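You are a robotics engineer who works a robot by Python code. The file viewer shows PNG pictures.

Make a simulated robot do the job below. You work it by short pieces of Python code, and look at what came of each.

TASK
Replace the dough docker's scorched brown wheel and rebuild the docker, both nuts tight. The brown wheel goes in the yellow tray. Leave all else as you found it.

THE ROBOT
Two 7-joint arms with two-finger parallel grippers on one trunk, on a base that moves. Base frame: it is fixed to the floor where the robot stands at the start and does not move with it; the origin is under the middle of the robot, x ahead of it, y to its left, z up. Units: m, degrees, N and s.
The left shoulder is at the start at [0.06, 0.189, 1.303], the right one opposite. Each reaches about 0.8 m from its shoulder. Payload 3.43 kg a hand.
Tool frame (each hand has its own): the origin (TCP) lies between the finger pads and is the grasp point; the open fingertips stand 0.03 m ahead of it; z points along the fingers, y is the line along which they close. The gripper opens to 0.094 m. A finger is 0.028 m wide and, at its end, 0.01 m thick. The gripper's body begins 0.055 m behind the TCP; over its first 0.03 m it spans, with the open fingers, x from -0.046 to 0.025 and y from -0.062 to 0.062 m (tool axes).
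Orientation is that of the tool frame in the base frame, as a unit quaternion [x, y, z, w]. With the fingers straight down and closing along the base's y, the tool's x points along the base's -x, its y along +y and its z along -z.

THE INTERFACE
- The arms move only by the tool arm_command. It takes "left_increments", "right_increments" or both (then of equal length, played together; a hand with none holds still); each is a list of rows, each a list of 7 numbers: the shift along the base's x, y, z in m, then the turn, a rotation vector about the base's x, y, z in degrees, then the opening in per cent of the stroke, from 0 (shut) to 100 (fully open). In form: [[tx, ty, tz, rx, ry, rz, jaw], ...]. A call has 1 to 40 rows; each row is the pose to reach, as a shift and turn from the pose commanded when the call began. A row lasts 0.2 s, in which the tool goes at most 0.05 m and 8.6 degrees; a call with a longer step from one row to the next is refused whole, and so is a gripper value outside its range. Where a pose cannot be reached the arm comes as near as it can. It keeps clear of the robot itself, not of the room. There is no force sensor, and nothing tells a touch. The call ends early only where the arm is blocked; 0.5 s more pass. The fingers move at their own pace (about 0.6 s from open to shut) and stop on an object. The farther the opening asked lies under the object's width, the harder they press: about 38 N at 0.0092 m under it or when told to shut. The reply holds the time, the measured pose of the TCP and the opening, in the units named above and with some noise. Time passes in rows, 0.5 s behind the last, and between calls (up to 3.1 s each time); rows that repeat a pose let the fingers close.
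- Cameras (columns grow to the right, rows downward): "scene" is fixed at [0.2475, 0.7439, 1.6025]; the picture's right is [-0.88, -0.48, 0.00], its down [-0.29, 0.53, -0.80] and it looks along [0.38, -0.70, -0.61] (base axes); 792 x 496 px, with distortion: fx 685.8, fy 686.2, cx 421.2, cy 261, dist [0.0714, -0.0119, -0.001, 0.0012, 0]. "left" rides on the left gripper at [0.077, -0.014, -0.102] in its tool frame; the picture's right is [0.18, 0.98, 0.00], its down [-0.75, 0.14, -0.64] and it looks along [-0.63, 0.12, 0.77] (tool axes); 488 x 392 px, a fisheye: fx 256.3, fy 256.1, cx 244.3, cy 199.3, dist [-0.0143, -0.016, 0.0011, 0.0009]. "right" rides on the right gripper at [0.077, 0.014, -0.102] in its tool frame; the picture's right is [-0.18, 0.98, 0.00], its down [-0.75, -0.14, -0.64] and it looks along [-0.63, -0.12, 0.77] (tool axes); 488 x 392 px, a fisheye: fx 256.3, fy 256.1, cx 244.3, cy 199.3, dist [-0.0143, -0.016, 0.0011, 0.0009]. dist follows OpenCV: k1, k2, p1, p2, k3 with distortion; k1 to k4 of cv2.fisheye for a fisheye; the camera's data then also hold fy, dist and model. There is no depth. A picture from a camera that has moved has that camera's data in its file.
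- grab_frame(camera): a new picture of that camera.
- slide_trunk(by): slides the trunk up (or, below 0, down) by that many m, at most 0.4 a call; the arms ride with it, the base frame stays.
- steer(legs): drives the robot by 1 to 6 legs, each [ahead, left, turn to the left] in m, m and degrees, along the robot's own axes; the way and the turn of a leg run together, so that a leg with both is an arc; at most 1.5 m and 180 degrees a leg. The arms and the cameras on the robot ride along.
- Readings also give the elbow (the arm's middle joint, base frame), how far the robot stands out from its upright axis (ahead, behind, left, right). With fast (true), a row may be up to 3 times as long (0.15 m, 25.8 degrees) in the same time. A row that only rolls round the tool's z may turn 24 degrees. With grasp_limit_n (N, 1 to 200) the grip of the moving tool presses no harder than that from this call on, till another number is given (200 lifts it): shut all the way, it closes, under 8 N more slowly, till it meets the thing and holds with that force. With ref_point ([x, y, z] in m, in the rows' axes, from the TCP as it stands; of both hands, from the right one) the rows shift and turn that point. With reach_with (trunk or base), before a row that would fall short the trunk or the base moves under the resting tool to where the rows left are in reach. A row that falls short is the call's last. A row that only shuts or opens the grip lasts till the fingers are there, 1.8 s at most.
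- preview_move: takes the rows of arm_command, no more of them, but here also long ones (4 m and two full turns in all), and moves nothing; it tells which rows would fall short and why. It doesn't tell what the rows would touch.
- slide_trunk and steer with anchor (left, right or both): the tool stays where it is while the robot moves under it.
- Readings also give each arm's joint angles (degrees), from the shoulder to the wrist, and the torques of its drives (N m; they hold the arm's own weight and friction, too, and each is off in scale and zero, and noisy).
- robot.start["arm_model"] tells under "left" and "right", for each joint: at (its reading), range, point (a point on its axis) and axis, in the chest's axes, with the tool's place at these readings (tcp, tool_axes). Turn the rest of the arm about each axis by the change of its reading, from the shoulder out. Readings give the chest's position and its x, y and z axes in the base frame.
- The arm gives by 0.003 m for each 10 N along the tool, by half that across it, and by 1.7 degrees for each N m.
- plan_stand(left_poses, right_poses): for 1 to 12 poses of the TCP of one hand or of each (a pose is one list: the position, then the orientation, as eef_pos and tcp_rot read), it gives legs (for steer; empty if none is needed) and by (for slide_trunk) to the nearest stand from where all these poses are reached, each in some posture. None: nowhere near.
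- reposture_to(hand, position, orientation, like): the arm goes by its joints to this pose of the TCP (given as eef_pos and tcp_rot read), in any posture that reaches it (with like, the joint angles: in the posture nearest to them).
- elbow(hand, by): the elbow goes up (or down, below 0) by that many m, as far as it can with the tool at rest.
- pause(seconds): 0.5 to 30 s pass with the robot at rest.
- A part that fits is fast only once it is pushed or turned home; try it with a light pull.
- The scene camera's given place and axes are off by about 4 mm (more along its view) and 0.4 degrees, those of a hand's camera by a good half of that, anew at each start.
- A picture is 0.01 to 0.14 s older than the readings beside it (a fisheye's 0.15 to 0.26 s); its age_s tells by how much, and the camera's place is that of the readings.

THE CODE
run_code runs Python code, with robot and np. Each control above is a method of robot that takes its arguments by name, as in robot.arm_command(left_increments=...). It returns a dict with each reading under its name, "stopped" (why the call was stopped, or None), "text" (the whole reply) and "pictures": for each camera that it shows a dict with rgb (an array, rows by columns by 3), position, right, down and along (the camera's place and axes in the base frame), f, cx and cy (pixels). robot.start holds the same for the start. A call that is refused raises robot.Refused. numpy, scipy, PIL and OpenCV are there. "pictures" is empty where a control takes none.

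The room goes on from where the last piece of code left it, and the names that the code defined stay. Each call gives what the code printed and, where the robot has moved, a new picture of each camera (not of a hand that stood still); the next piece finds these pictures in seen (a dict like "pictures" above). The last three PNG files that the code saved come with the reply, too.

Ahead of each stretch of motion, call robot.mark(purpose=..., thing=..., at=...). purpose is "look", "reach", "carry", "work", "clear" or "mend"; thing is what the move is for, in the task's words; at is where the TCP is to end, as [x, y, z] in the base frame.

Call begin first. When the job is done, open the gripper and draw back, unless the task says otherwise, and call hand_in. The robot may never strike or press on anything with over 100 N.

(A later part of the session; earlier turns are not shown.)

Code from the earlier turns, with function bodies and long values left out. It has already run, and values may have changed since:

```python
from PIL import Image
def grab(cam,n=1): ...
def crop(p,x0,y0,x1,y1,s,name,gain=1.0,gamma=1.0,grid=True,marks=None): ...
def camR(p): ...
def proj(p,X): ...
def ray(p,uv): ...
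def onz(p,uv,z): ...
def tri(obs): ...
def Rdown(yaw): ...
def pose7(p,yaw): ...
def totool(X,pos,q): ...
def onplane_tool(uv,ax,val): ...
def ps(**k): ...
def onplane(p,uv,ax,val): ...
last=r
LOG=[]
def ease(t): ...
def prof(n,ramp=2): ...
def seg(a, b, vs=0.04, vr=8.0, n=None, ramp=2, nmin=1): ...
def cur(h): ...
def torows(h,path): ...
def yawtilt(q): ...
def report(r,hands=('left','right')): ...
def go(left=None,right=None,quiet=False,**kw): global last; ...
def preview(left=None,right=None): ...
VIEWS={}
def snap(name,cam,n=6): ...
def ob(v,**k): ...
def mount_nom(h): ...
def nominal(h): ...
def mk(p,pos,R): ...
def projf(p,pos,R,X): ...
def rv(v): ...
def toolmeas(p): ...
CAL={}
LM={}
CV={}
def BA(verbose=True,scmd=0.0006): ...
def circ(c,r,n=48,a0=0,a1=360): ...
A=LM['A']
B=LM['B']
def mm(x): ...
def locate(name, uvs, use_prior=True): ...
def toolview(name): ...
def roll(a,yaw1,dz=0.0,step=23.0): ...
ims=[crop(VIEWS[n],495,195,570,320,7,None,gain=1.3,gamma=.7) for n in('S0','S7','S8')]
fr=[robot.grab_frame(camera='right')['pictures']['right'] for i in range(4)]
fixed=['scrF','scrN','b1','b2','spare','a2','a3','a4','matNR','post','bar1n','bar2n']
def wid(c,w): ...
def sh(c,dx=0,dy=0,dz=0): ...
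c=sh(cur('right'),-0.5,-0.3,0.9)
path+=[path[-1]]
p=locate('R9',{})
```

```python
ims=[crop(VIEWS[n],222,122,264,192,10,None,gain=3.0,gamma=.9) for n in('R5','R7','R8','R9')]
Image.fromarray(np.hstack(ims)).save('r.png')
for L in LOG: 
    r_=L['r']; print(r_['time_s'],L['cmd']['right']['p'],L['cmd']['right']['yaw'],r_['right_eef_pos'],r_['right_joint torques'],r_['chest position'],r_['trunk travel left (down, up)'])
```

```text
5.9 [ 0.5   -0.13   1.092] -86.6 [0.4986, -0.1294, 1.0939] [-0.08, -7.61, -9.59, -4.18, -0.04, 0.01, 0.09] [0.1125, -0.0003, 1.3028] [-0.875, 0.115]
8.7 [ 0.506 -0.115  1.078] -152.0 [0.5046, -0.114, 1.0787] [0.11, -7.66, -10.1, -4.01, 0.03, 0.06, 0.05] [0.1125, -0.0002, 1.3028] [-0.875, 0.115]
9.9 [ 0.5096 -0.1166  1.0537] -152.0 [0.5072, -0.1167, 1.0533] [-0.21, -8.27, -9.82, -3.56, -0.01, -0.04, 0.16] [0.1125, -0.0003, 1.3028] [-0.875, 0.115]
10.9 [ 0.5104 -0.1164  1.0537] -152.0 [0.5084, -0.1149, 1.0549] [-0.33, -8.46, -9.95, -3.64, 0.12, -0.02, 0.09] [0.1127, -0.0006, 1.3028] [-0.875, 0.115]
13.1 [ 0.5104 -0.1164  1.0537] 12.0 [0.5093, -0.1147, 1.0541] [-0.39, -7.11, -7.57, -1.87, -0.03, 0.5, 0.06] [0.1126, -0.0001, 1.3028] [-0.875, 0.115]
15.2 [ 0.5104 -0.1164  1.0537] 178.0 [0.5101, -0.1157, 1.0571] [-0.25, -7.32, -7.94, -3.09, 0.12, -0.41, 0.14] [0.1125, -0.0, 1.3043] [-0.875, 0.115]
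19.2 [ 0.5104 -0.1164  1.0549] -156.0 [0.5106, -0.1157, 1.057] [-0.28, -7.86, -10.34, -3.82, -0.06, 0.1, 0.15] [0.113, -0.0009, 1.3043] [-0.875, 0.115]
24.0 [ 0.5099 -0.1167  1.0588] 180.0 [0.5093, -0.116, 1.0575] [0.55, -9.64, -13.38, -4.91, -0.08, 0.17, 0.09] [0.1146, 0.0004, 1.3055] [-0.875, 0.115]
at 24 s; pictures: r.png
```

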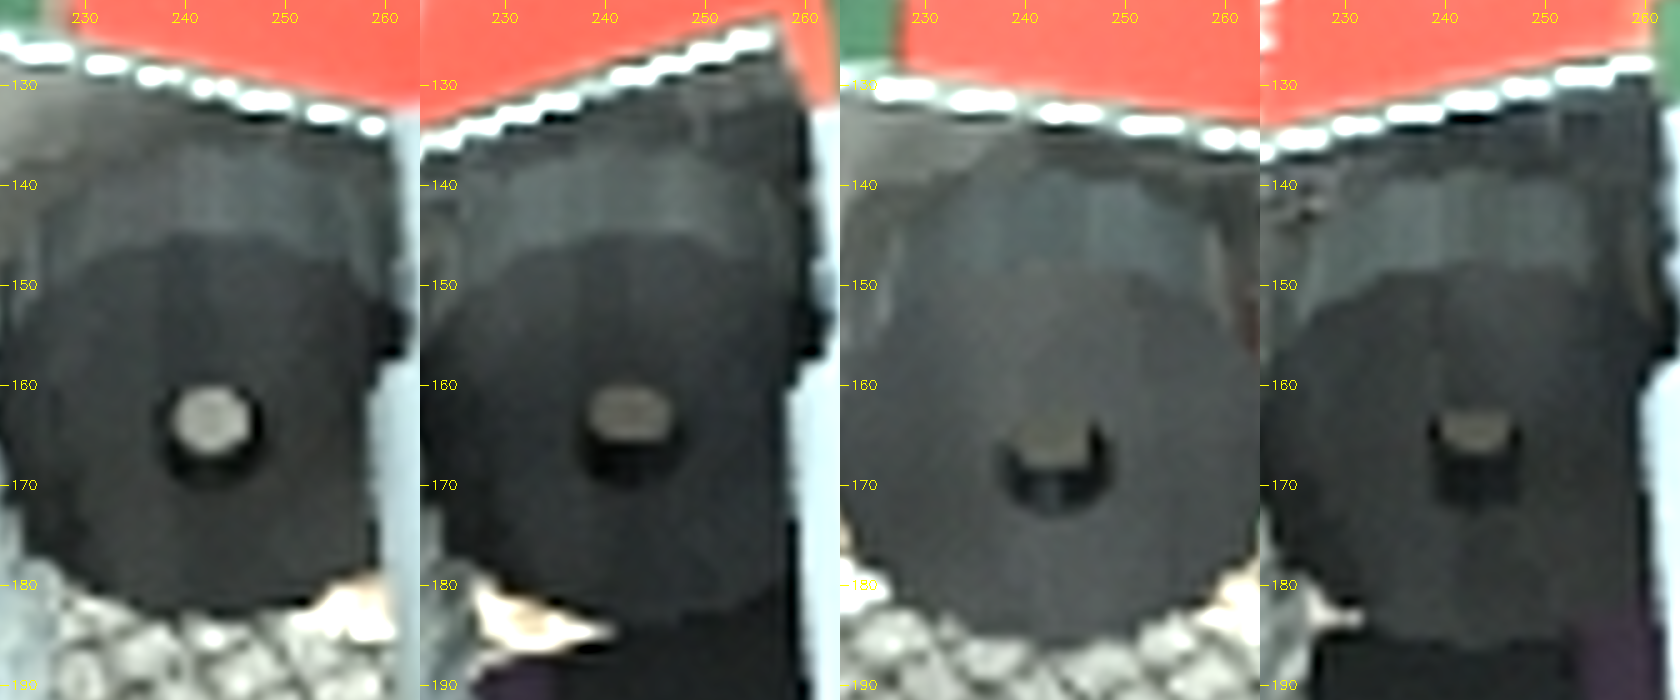

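```python
PITCH=0.0015
def cycle_off(xy,z0,extra=0.0016,y0=-156,y1=180,wopen=0.035):
    c=wid(cur('right'),wopen); b=np.array([xy[0],xy[1],z0,y0,wopen])
    path=[c]+seg(c,b,vr=23,ramp=1)+[wid(b,0.028),wid(b,0)]
    path+=roll(path[-1],y1,dz=PITCH*(y1-y0)/360+extra); path+=[path[-1]]
    return go(right=path)
r=cycle_off((0.5095,-0.1168),1.0562)
R10=snap('R10','right')
ims=[crop(VIEWS[n],222,118,264,192,8,None,gain=3.0,gamma=.9) for n in('R7','R9','R10')]
Image.fromarray(np.hstack(ims)).save('r.png')
```

```text
right cmd [ 0.5095 -0.1168  1.0592] 180.0 | err mm [0.2 1.1 0.3] yawerr 0.23 tilt [-0.11 -0.23] w 0.0236
   q [-12.3, 26.0, 29.9, 104.6, -0.6, 19.6, -167.4] tau [0.55, -9.15, -12.51, -4.65, -0.06, 0.23, 0.08]
t 32.5 stopped None chest [0.1142, 0.0003, 1.3056]
TEXT: ["right joints allow a turn about the tool's z of: [340.0, 0.0]"]
at 32 s; pictures: scene, r.png
```

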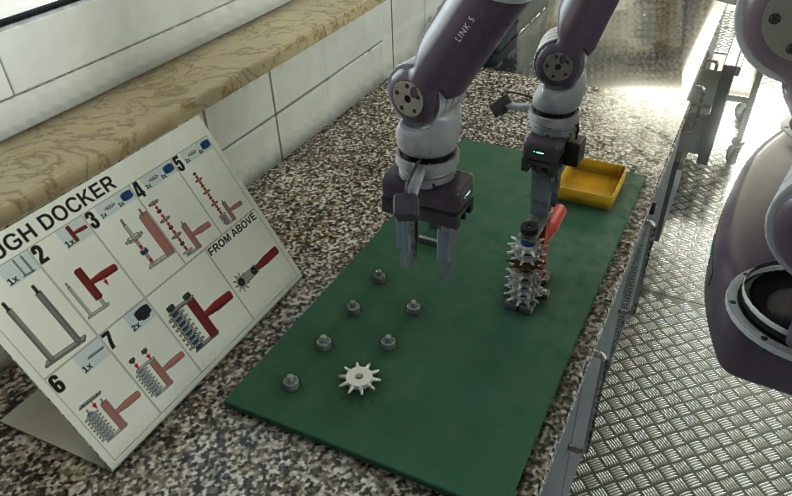

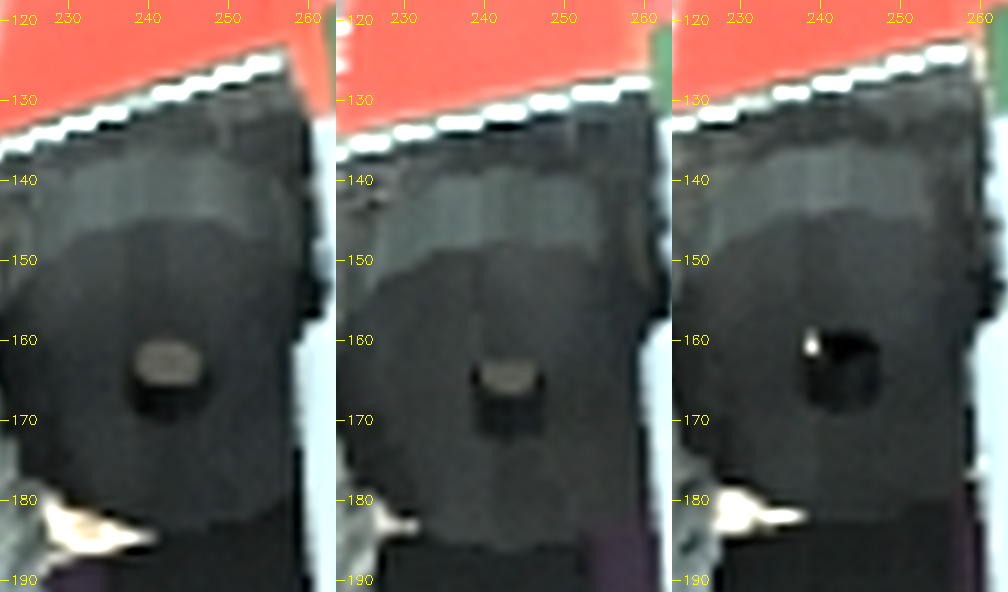

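```python
R10=snap('R10','right',16)
p=locate('R10',{})
a=crop(p,120,60,290,215,6,None,gain=1.6,gamma=.6,marks=[(proj(p,np.vstack([circ(c,.013) for c in(A,B+mm(4.2))]+[circ(c,.0033,12) for c in(A,B+mm(4.2))]+[circ(LM['scrF'],.004,10)]+[np.linspace(LM['pcAf'],LM['pcBf'],30)])),(255,0,0))])
b=crop(p,230,145,256,176,30,None,gain=6,gamma=1.0)
Image.fromarray(np.hstack([a,b])).save('r.png')
```

```text
R10 tcp [ 0.5095 -0.1159  1.0598] tcp-cmd [-0.02  0.88  0.6 ] d [0. 0. 0. 0. 0. 0.] res
at 32 s; pictures: r.png
```

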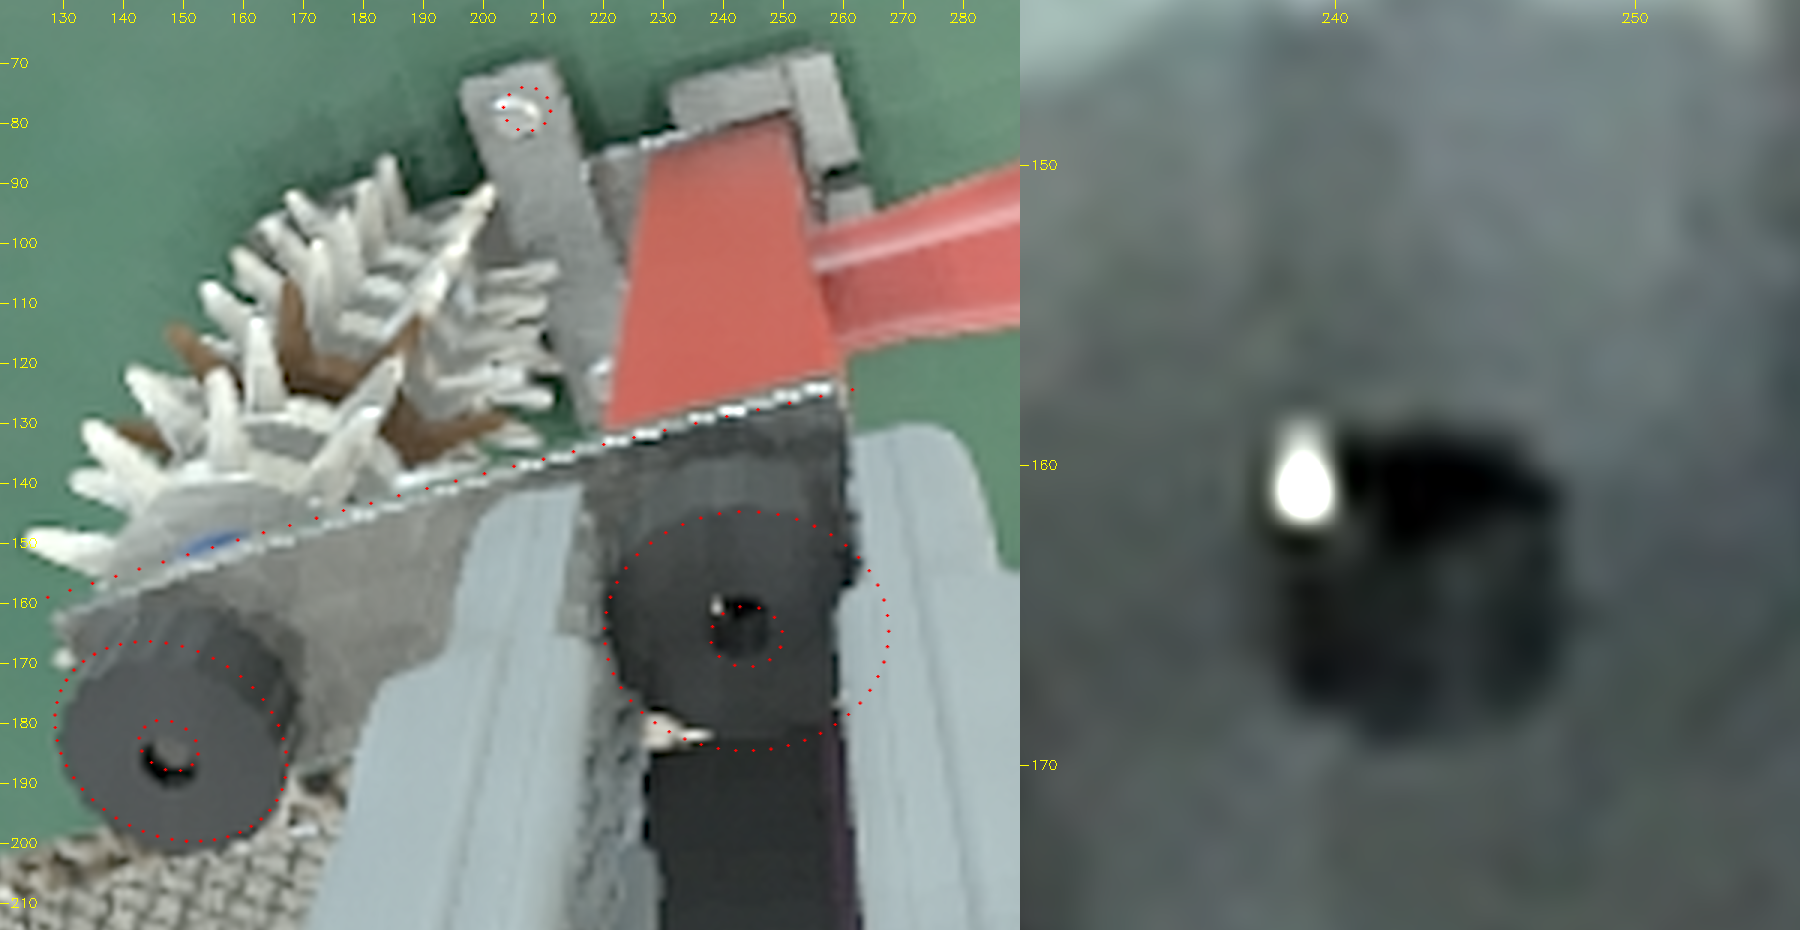

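```python
AM=robot.start['arm_model']
def fk(h,q):
    m=AM[h]; pts=[np.array(x,float) for x in m['point']]+[np.array(m['tcp'],float)]; axs=[np.array(a,float)/np.linalg.norm(a) for a in m['axis']]; Rt=np.array(m['tool_axes'],float).T
    for i in range(7):
        R=rv(axs[i]*np.radians(q[i]-m['at'][i]))
        for j in range(i+1,8): pts[j]=pts[i]+R@(pts[j]-pts[i])
        for j in range(i+1,7): axs[j]=R@axs[j]
        Rt=R@Rt
    return np.array(pts),np.array(axs),Rt
def levers(h,q):
    P_,ax,_=fk(h,q); u=np.cross(ax[1],[0,0,1]); u/=np.linalg.norm(u); s=(P_-P_[1])@u
    return s[2],s[3]-s[2],s[7]-s[3]
FREE={'right':[(robot.start['right_joint angles'],robot.start['right_joint torques'])]+[(LOG[i]['r']['right_joint angles'],LOG[i]['r']['right_joint torques']) for i in(0,1,2,6)],
      'left':[(robot.start['left_joint angles'],robot.start['left_joint torques'])]+[(L['r']['left_joint angles'],L['r']['left_joint torques']) for L in LOG]}
for q,t in FREE['right']: print(np.round(levers('right',q),3),t[1:4])
for L in LOG[-2:]: print('pull',np.round(levers('right',L['r']['right_joint angles']),3),L['r']['right_joint torques'][1:4])
def fz(h,r=None):
    # downward force on the hand (N) from joints 2..4, rough
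    r=r or last
    def g(q): a,b,c=levers(h,q); return np.array([a,b,c])
    Lf=np.array([g(q) for q,t in FREE[h]]); Tf=np.array([t[1:4] for q,t in FREE[h]])
    k=np.array([[52,38,26],[0,38,26],[0,0,26.]])*(0.85 if h=='right' else 1)
    b=(Tf+Lf@k.T).mean(0); l=g(r[h+'_joint angles']); e=-(np.array(r[h+'_joint torques'][1:4])+k@l-b); arm=np.array([l.sum(),l[1:].sum(),l[2]])
    return round(float(e@arm/(arm@arm)),1),np.round(e/arm,1)
print([fz('right',L['r'])[0] for L in LOG])
r=cycle_off((0.5095,-0.1168),1.0574); print(fz('right'))
R11=snap('R11','right')
ims=[crop(VIEWS[n],222,118,264,192,6,None,gain=3.0,gamma=.9) for n in('R9','R10','R11')]
Image.fromarray(np.hstack(ims)).save('r.png')
```

```text
[0.047 0.127 0.112] [-6.36, -8.86, -3.59]
[0.064 0.136 0.133] [-7.61, -9.59, -4.18]
[0.071 0.141 0.128] [-7.66, -10.1, -4.01]
[0.08  0.148 0.115] [-8.27, -9.82, -3.56]
[0.077 0.149 0.119] [-7.86, -10.34, -3.82]
pull [0.076 0.149 0.118] [-9.64, -13.38, -4.91]
pull [0.069 0.151 0.123] [-9.15, -12.51, -4.65]
[-0.1, -0.1, -0.0, 0.6, -6.1, -4.5, -0.1, 7.7, 5.5]
right cmd [ 0.5095 -0.1168  1.0604] 180.0 | err mm [ 0.4 -0.2 -0.2] yawerr -0.0 tilt [0.23 0.11] w 0.0245
   q [-12.1, 23.6, 33.5, 102.6, 0.2, 19.9, -168.1] tau [0.18, -8.23, -11.65, -4.27, 0.06, 0.36, 0.08]
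t 40.9 stopped None chest [0.1138, 0.001, 1.3054]
TEXT: ["right joints allow a turn about the tool's z of: [340.0, 0.0]"]
(2.5, array([1. , 4.9, 2.2]))
at 41 s; pictures: scene, r.png
```

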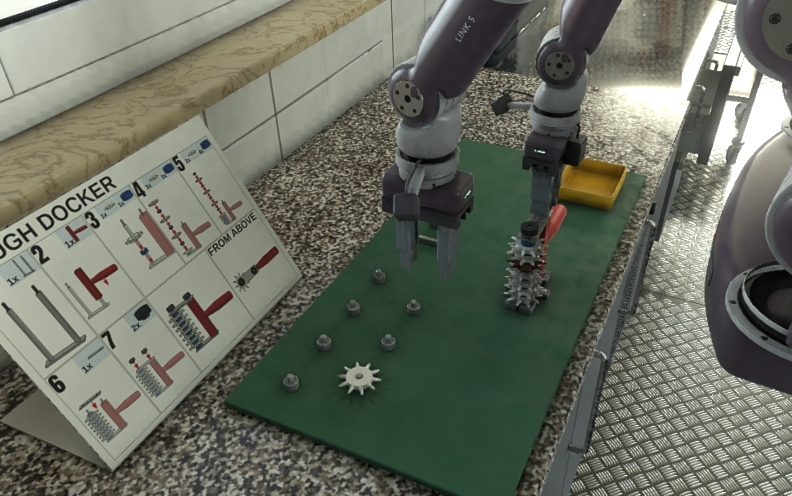

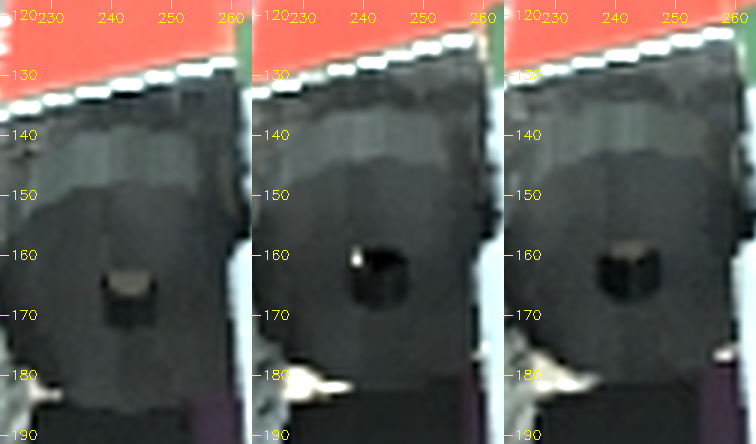

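```python
PITCH=0.00125
r=cycle_off((0.5100,-0.1168),1.0580,extra=0.0026); print(fz('right'))
R12=snap('R12','right')
ims=[crop(VIEWS[n],222,118,264,192,6,None,gain=3.0,gamma=.9) for n in('R9','R11','R12')]
Image.fromarray(np.hstack(ims)).save('r.png')
```

```text
right cmd [ 0.51   -0.1168  1.0618] 180.0 | err mm [-1.2  1.7  0.6] yawerr -0.11 tilt [0. 0.] w 0.0239
   q [-12.3, 24.3, 32.9, 102.5, -0.4, 20.1, -167.1] tau [-0.3, -7.8, -10.23, -3.97, 0.1, 0.02, 0.09]
t 49.9 stopped None chest [0.1121, 0.0002, 1.3078]
TEXT: ["right joints allow a turn about the tool's z of: [340.0, 0.0]"]
(-0.3, array([-0.5, -0.1, -0. ]))
at 50 s; pictures: scene, r.png
```

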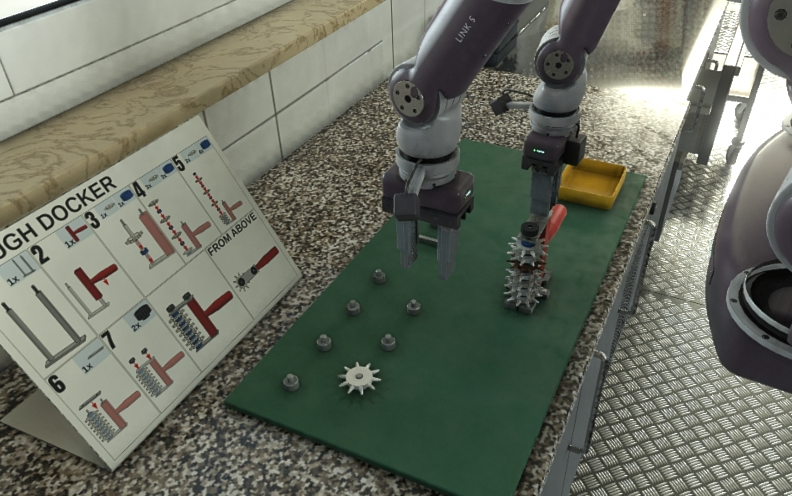

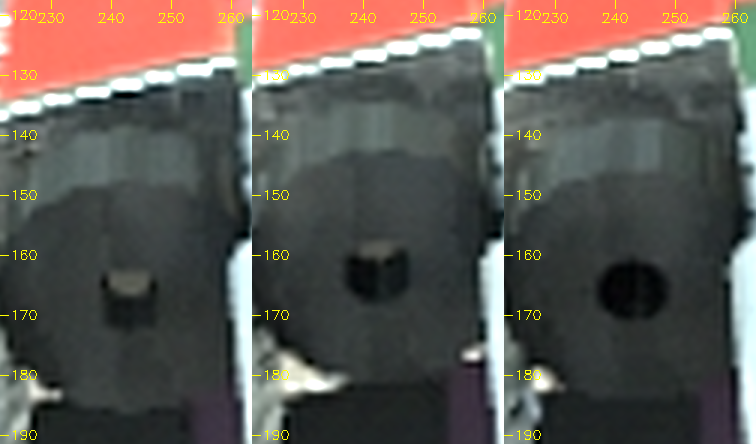

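```python
robot.mark(purpose="carry",thing="handle-side nut",at=[0.622,-0.125,0.923])
r=go(right=seg(cur('right'),sh(cur('right'),dz=16),n=4)); print(fz('right'))
p=CV['S0']
ms=[]
for k in('b1','b2','a2','a3'):
    c=LM[k]; ms+= [(proj(p,circ([c[0],c[1],.8925],.010,30,20,220)),(255,0,0)),(proj(p,circ([c[0],c[1],.9045],.010,30)),(0,255,255)),(proj(p,circ(c,.0042,16)),(255,255,0))]
a=crop(p,340,292,425,355,12,None,gain=1.5,gamma=.7,marks=ms)
R13=snap('R13','right')
b=crop(R13,195,80,290,206,6,None,gain=2,gamma=.7)
Image.fromarray(np.hstack([a,b])).save('r.png')
```

```text
right cmd [ 0.51   -0.1168  1.0778] 180.0 | err mm [ 0.6  1.7 -1.6] yawerr -0.11 tilt [0. 0.] w 0.0239
   q [-12.4, 22.2, 31.8, 103.4, -0.4, 22.5, -167.1] tau [0.32, -7.99, -10.59, -4.03, -0.05, 0.14, 0.07]
t 51.2 stopped None chest [0.112, 0.0002, 1.3078]
TEXT: ["right joints allow a turn about the tool's z of: [340.0, 0.0]"]
(0.5, array([ 0.5,  0.8, -1.1]))
at 51 s; pictures: scene, right, r.png
```

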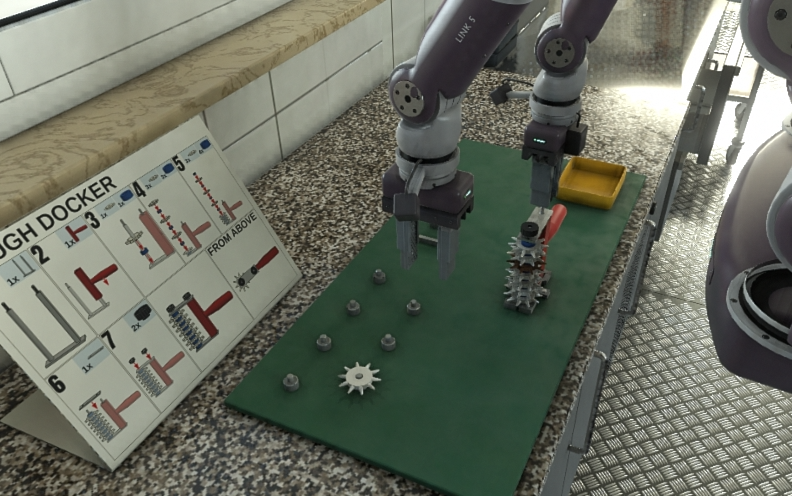

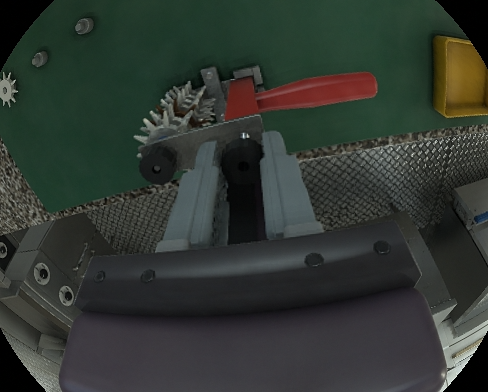

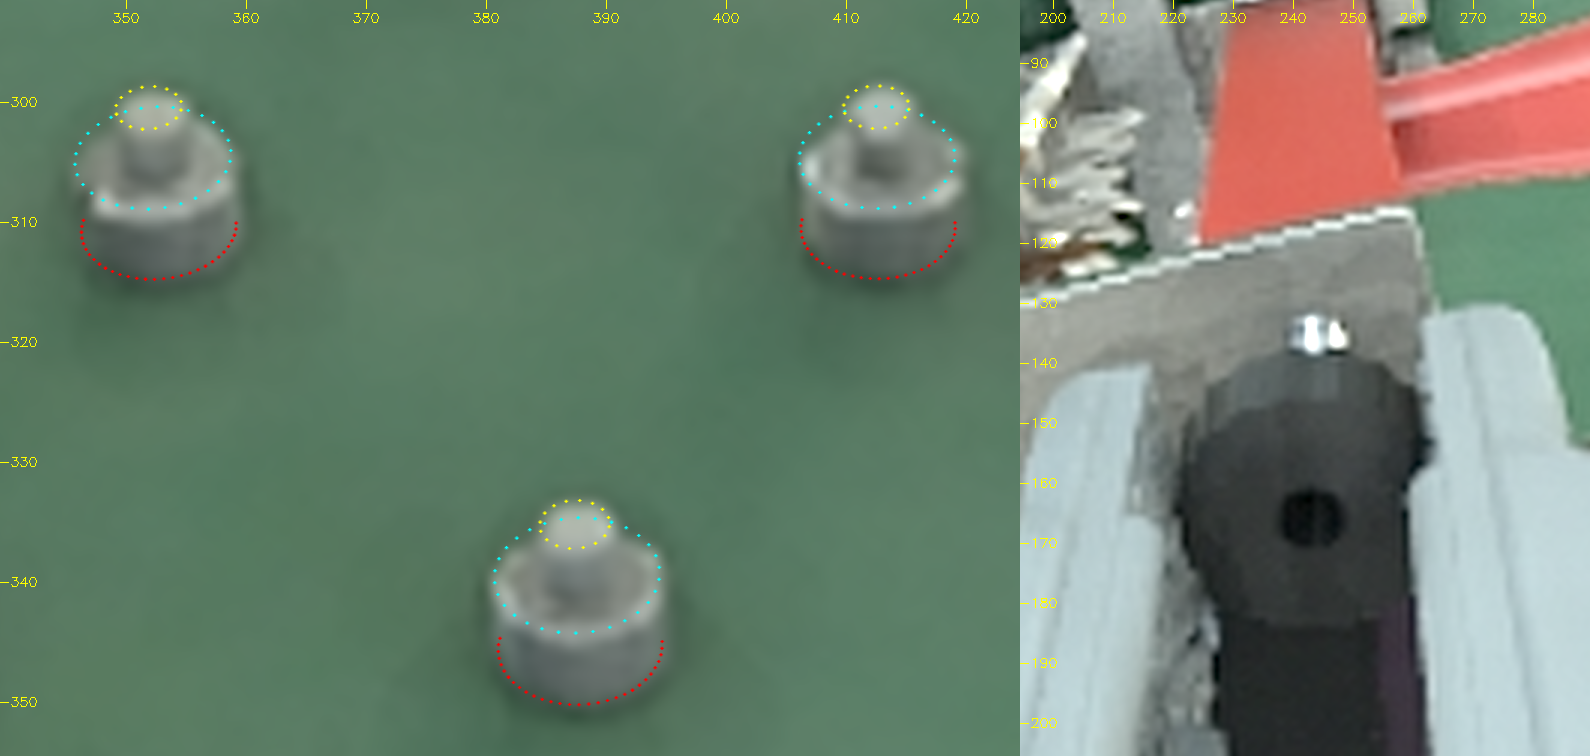

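```python
def flow(pts,rad=0.03,vs=0.04,vr=8.0,yawwin=(0,1),wwin=(0,1),ramp=2,vend=None,vstart=None,settle=0):
    # pts: list of xyz; first/last carry yaw,w. Rounded corners, yaw and opening blended over a window of the arc length
    a=np.array(pts[0],float); b=np.array(pts[-1],float); P_=[np.array(p[:3],float) for p in pts]
    poly=[P_[0]]
    for i in range(1,len(P_)-1):
        d0=P_[i]-P_[i-1]; d1=P_[i+1]-P_[i]; l0=np.linalg.norm(d0); l1=np.linalg.norm(d1)
        rr=rad[i-1] if hasattr(rad,'__len__') else rad
        r0=min(rr,l0*(0.5 if i>1 else .95)); r1=min(rr,l1*(0.5 if i<len(P_)-2 else .95))
        q0=P_[i]-d0/l0*r0; q1=P_[i]+d1/l1*r1
        poly+=[(1-t)**2*q0+2*t*(1-t)*P_[i]+t*t*q1 for t in np.linspace(0,1,15)]
    poly.append(P_[-1]); poly=np.array(poly); s=np.r_[0,np.cumsum(np.linalg.norm(np.diff(poly,axis=0),axis=1))]; L=s[-1]
    u=np.linspace(0,1,1500); X=np.c_[[np.interp(u*L,s,poly[:,k]) for k in range(3)]].T
    def win(w): return np.clip((u-w[0])/(w[1]-w[0]),0,1)
    Y=a[3]+(b[3]-a[3])*win(yawwin); W=a[4]+(b[4]-a[4])*win(wwin)
    v=np.full(len(u),vs)
    if vend: v=np.minimum(v,np.maximum(vend,np.sqrt(vend**2+2*0.008*np.maximum((1-u)*L-0.012,0))))
    if vstart: v=np.minimum(v,np.maximum(vstart,np.sqrt(vstart**2+2*0.008*np.maximum(u*L-0.012,0))))
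    dt=np.maximum(np.diff(u)*L/v[1:],np.abs(np.diff(Y))/vr); T=np.r_[0,np.cumsum(dt)]
    n=int(np.ceil(T[-1]))
    while np.diff(np.r_[0,prof(n,ramp)]).max()*T[-1]>1: n+=1
    tt=prof(n,ramp)*T[-1]; F=np.c_[X,Y,W]
    out=[np.array([np.interp(t,T,F[:,k]) for k in range(5)]) for t in tt]; out[-1]=b
    return out+[b]*settle
NB=np.array([0.623,-0.125])
path=flow([cur('right'),[NB[0],NB[1],1.078],[NB[0],NB[1],0.9225,93.4,0]],rad=0.05,yawwin=(0,.85),vend=0.008,settle=1)
print(len(path)); r=go(right=path); print(fz('right'))
R14=snap('R14','right'); S14=snap('S14','scene')
p=mk(S14,*CAL['sc']); c=np.array([NB[0]-.0008,NB[1]+.0005,.892])
a=crop(p,450,195,520,265,10,None,gain=1.6,gamma=.7,marks=[(proj(p,circ(c+mm(14),.013,30)),(255,0,0)),(proj(p,circ(c+mm(4),.013,30)),(0,255,255))])
b=crop(R14,195,100,295,200,7,None,gain=2,gamma=.7)
Image.fromarray(np.hstack([a,b])).save('r.png')
```

```text
18
right cmd [ 0.623  -0.125   0.9225] 93.4 | err mm [-1.  -0.8  2.9] yawerr 0.25 tilt [ 0.33 -0.31] w 0.0239
   q [-8.1, 62.0, 24.8, 66.5, -0.7, 26.4, -84.8] tau [-0.32, -9.81, -9.52, -3.69, 0.22, 0.12, 0.04]
t 54.9 stopped None chest [0.1118, -0.0, 1.3079]
TEXT: ["right joints allow a turn about the tool's z of: [250.0, -80.0]"]
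(-5.1, array([-5.1, -5.1, -5.6]))
at 55 s; pictures: scene, right, r.png
```

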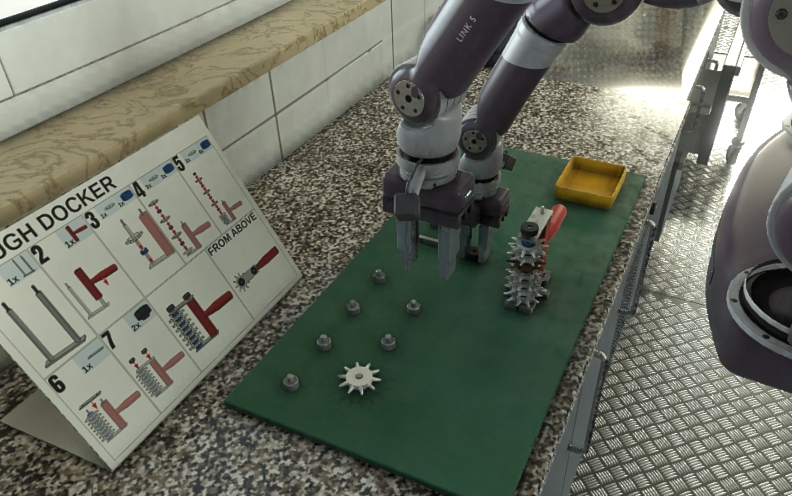

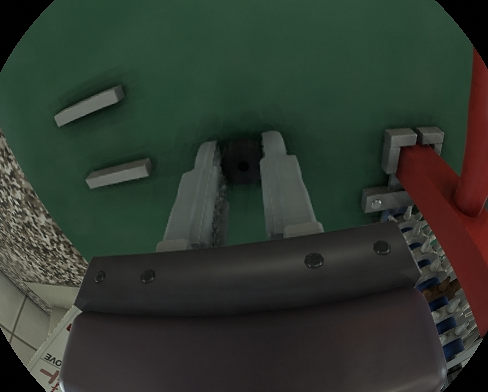

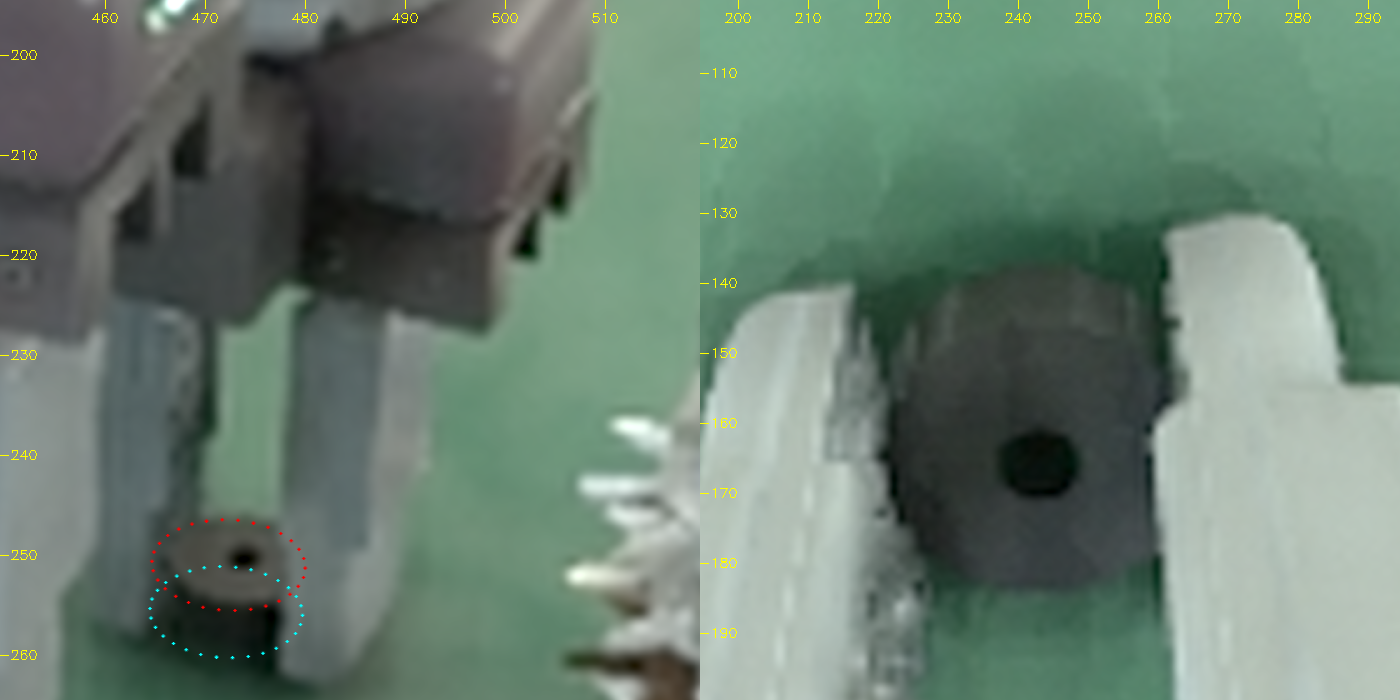

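```python
robot.mark(purpose="reach",thing="axle nut",at=[0.505,-0.054,1.0545])
c=wid(sh(cur('right'),dz=1.0),0.038)
path=[wid(cur('right'),0.038)]+flow([c,[NB[0],NB[1],1.085],[0.5061,-0.0549,1.085],[0.5061,-0.0549,1.0540,-100,0.038]],rad=[0.05,0.018],yawwin=(0.15,.93),vend=0.01,settle=1)
print(len(path)); r=go(right=path); print(fz('right'))
R15=snap('R15','right'); S15=snap('S15','scene')
p=locate('R15',{})
a=crop(p,190,100,300,210,7,None,gain=1.6,gamma=.6,marks=[(proj(p,np.vstack([circ(A,.013),circ(A,.0033,12)])),(255,0,0)),(proj(toolview('R15'),[[0,0,.017]]),(0,255,0))])
b=crop(S15,455,170,565,280,7,None,gain=1.5,gamma=.7)
Image.fromarray(np.hstack([a,b])).save('r.png')
```

```text
32
right cmd [ 0.5061 -0.0549  1.054 ] -100.0 | err mm [-0.1  1.2  2. ] yawerr 0.18 tilt [-0.32  0.03] w 0.0379
   q [-22.0, 26.8, 33.4, 97.9, 0.4, 22.0, 121.4] tau [0.33, -7.93, -10.09, -4.07, 0.07, -0.04, 0.09]
t 61.7 stopped None chest [0.112, 0.0005, 1.3078]
TEXT: ["right joints allow a turn about the tool's z of: [50.0, -290.0]"]
(-1.3, array([-1.4, -1.3, -0.2]))
R15 tcp [ 0.5063 -0.0534  1.0556] tcp-cmd [0.2  1.52 1.63] d [0. 0. 0. 0. 0. 0.] res
at 62 s; pictures: scene, right, r.png
```

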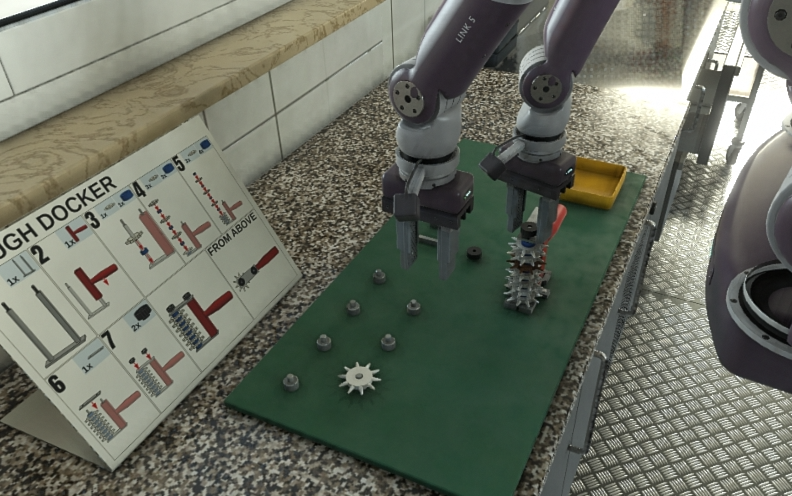

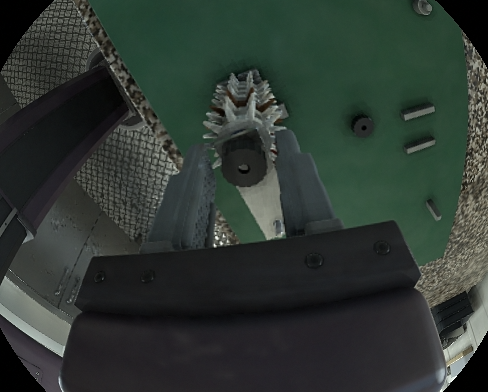

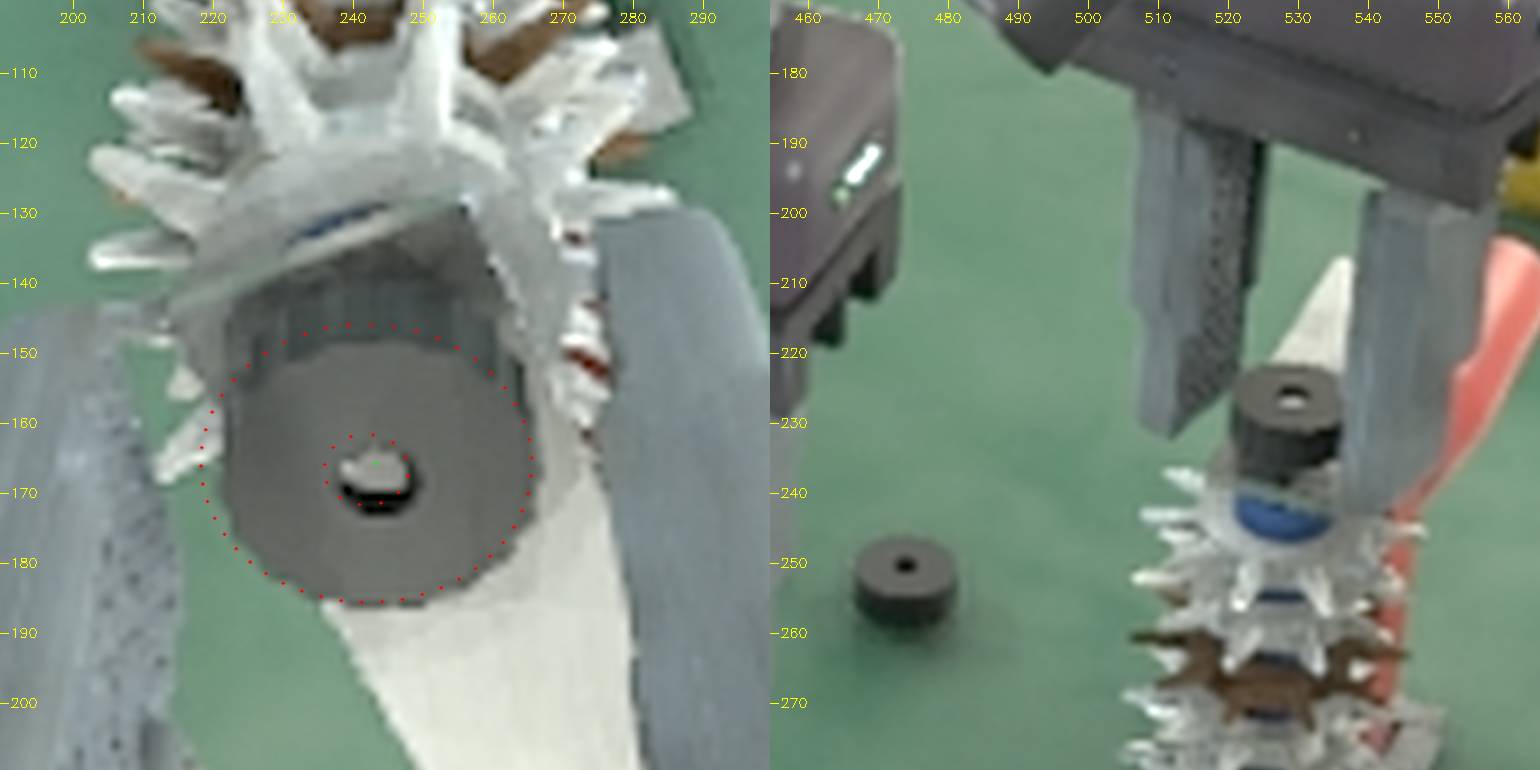

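```python
robot.mark(purpose="work",thing="axle nut (unscrew)",at=[0.505,-0.0545,1.060])
AX=(0.5057,-0.0563)
c=np.array([AX[0],AX[1],1.0534,-100,0.033])
path=[c,wid(c,0.028),wid(c,0)]; path+=roll(path[-1],190,dz=0.0010)
r=go(right=path); print(fz('right'))
R16=snap('R16','right')
r=cycle_off(AX,1.0545,extra=0,y0=-146,y1=190); print(fz('right'))
R17=snap('R17','right')
ims=[crop(VIEWS[n],215,118,272,192,7,None,gain=3.0,gamma=.9) for n in('R15','R16','R17')]
Image.fromarray(np.hstack(ims)).save('r.png')
```

```text
right cmd [ 0.5057 -0.0563  1.0544] 190.0 | err mm [0.  2.  0.7] yawerr 0.21 tilt [0.33 0.14] w 0.024
   q [-21.9, 27.3, 32.4, 99.5, 0.0, 20.3, -168.2] tau [-0.13, -7.92, -9.38, -2.7, -0.28, 0.49, 0.11]
t 65.7 stopped None chest [0.1131, 0.0008, 1.3103]
TEXT: ["right joints allow a turn about the tool's z of: [340.0, 0.0]"]
(-2.9, array([ -1.4,  -3.6, -10.3]))
right cmd [ 0.5057 -0.0563  1.0557] 190.0 | err mm [-0.8  0.8  0.9] yawerr -0.13 tilt [-0.02  0.23] w 0.0243
   q [-21.7, 26.6, 33.5, 98.4, 0.6, 21.3, -168.8] tau [0.8, -7.95, -9.63, -3.04, -0.21, 0.29, 0.07]
t 74.2 stopped None chest [0.1128, 0.0008, 1.3103]
TEXT: ["right joints allow a turn about the tool's z of: [340.0, 0.0]"]
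(-2.4, array([-1.3, -2.9, -7.9]))
at 74 s; pictures: scene, right, r.png
```

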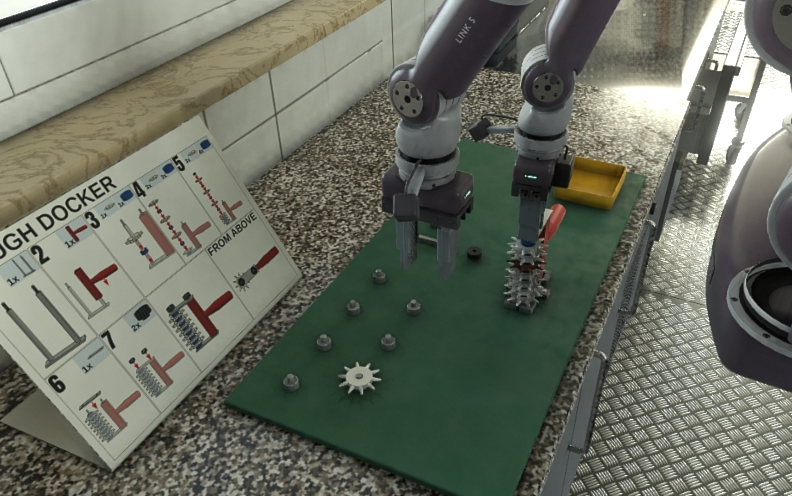

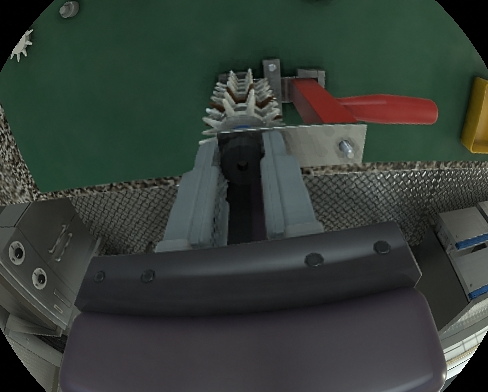

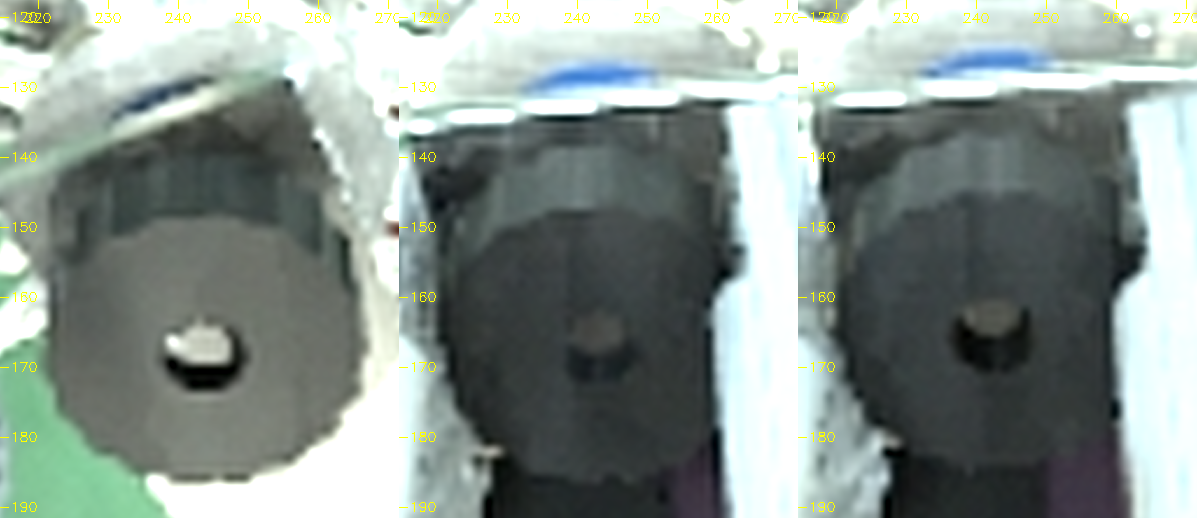

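```python
r=cycle_off(AX,1.0557,extra=0.0002,y0=-146,y1=190); print(fz('right'))
R18=snap('R18','right')
r=cycle_off(AX,1.0569,extra=0.0002,y0=-146,y1=190); print(fz('right'))
R19=snap('R19','right')
r=cycle_off(AX,1.0580,extra=0.0028,y0=-146,y1=190); print(fz('right'))
R20=snap('R20','right')
ims=[crop(VIEWS[n],215,118,272,192,7,None,gain=3.0,gamma=.9) for n in('R18','R19','R20')]
Image.fromarray(np.hstack(ims)).save('r.png')
```

```text
right cmd [ 0.5057 -0.0563  1.0571] 190.0 | err mm [-1.2  0.   0. ] yawerr -0.13 tilt [0.08 0.35] w 0.0242
   q [-21.6, 25.6, 34.8, 97.8, 0.7, 21.4, -168.8] tau [0.0, -8.92, -12.33, -4.62, -0.33, 0.2, 0.11]
t 82.3 stopped None chest [0.1131, 0.0006, 1.3103]
TEXT: ["right joints allow a turn about the tool's z of: [340.0, 0.0]"]
(3.5, array([1.6, 6.3, 3.7]))
right cmd [ 0.5057 -0.0563  1.0583] 190.0 | err mm [-0.5  2.3  0.5] yawerr -0.13 tilt [0.21 0.25] w 0.024
   q [-21.9, 25.1, 35.1, 97.9, 0.0, 21.4, -168.1] tau [0.31, -7.85, -9.96, -3.23, -0.25, 0.32, 0.14]
t 90.5 stopped None chest [0.113, 0.0008, 1.3104]
TEXT: ["right joints allow a turn about the tool's z of: [340.0, 0.0]"]
(-2.0, array([-1.3, -2. , -6.7]))
right cmd [ 0.5057 -0.0563  1.062 ] 190.0 | err mm [-0.7  2.2  1.6] yawerr 0.1 tilt [ 0.01 -0.11] w 0.0244
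   q [-22.0, 24.5, 35.3, 97.3, -0.2, 22.7, -167.9] tau [-0.03, -8.15, -10.77, -3.62, -0.14, 0.18, 0.12]
t 98.9 stopped None chest [0.113, 0.0006, 1.3103]
TEXT: ["right joints allow a turn about the tool's z of: [340.0, 0.0]"]
(-0.3, array([-0.4,  0.6, -4.3]))
at 99 s; pictures: scene, right, r.png
```

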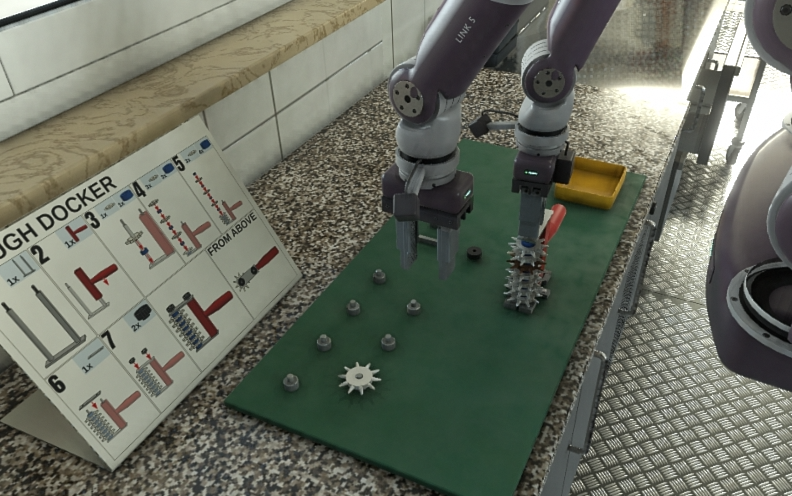

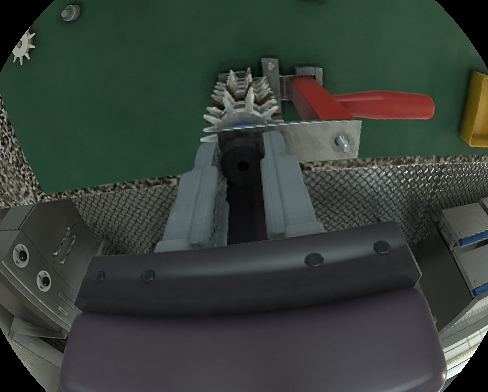

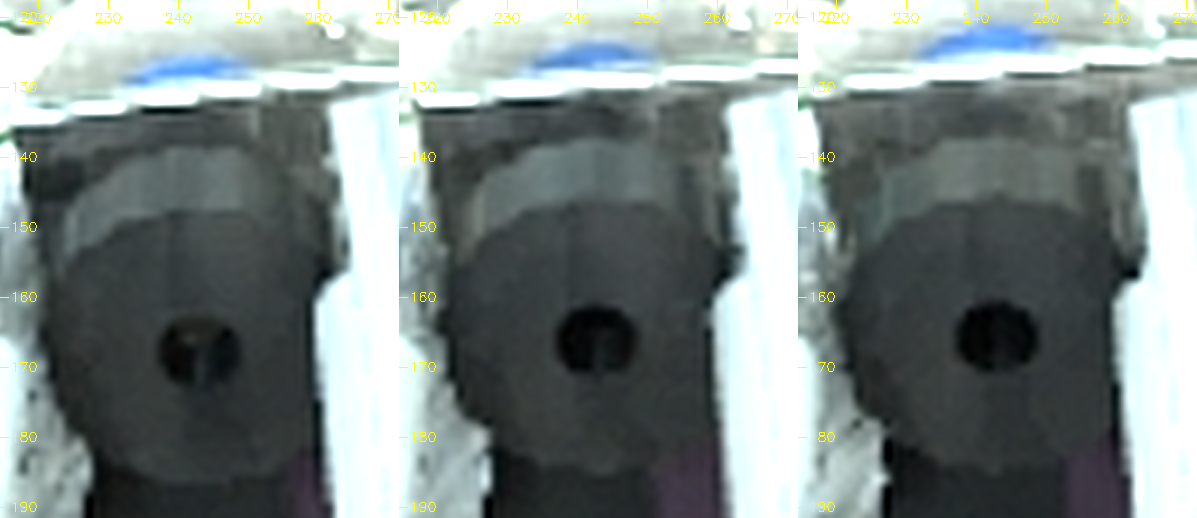

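```python
robot.mark(purpose="carry",thing="axle nut",at=[0.618,-0.062,0.9235])
r=go(right=seg(cur('right'),sh(cur('right'),dz=5),n=2)); f=fz('right'); print(f)
NA=np.array([0.619,-0.062])
if f[0]<4:
    path=flow([cur('right'),sh(cur('right'),dz=18),[NA[0],NA[1],1.085],[NA[0],NA[1],0.9230,93.4,0]],rad=[0.008,0.05],yawwin=(0.05,.85),vend=0.008,vstart=0.01,settle=1)
    print(len(path)); r=go(right=path); print(fz('right'))
    R21=snap('R21','right'); S21=snap('S21','scene')
    a=crop(S21,430,215,500,305,8,None,gain=1.6,gamma=.7)
    b=crop(R21,195,100,295,190,8,None,gain=2,gamma=.7)
    Image.fromarray(np.hstack([a,b])).save('r.png')
```

```text
right cmd [ 0.5057 -0.0563  1.067 ] 190.0 | err mm [0.1 0.7 2.2] yawerr -0.13 tilt [ 0.01 -0.11] w 0.0244
   q [-21.9, 23.8, 34.9, 97.6, -0.3, 23.6, -167.7] tau [0.24, -7.76, -11.16, -4.49, -0.04, 0.1, 0.1]
t 99.6 stopped None chest [0.1127, 0.0005, 1.3103]
TEXT: ["right joints allow a turn about the tool's z of: [340.0, 0.0]"]
(0.1, array([-1.4,  1.8,  1.5]))
21
right cmd [ 0.619 -0.062  0.923] 93.4 | err mm [0.4 2.8 2.2] yawerr 0.16 tilt [-0.01  0.16] w 0.0244
   q [-16.0, 63.3, 25.9, 61.5, 0.1, 29.1, -77.5] tau [0.15, -9.37, -9.91, -3.95, -0.21, 0.22, 0.11]
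t 103.9 stopped None chest [0.1127, 0.0007, 1.3105]
TEXT: ["right joints allow a turn about the tool's z of: [250.0, -90.0]"]
(-5.7, array([-6.5, -4.3, -5. ]))
at 104 s; pictures: scene, right, r.png
```

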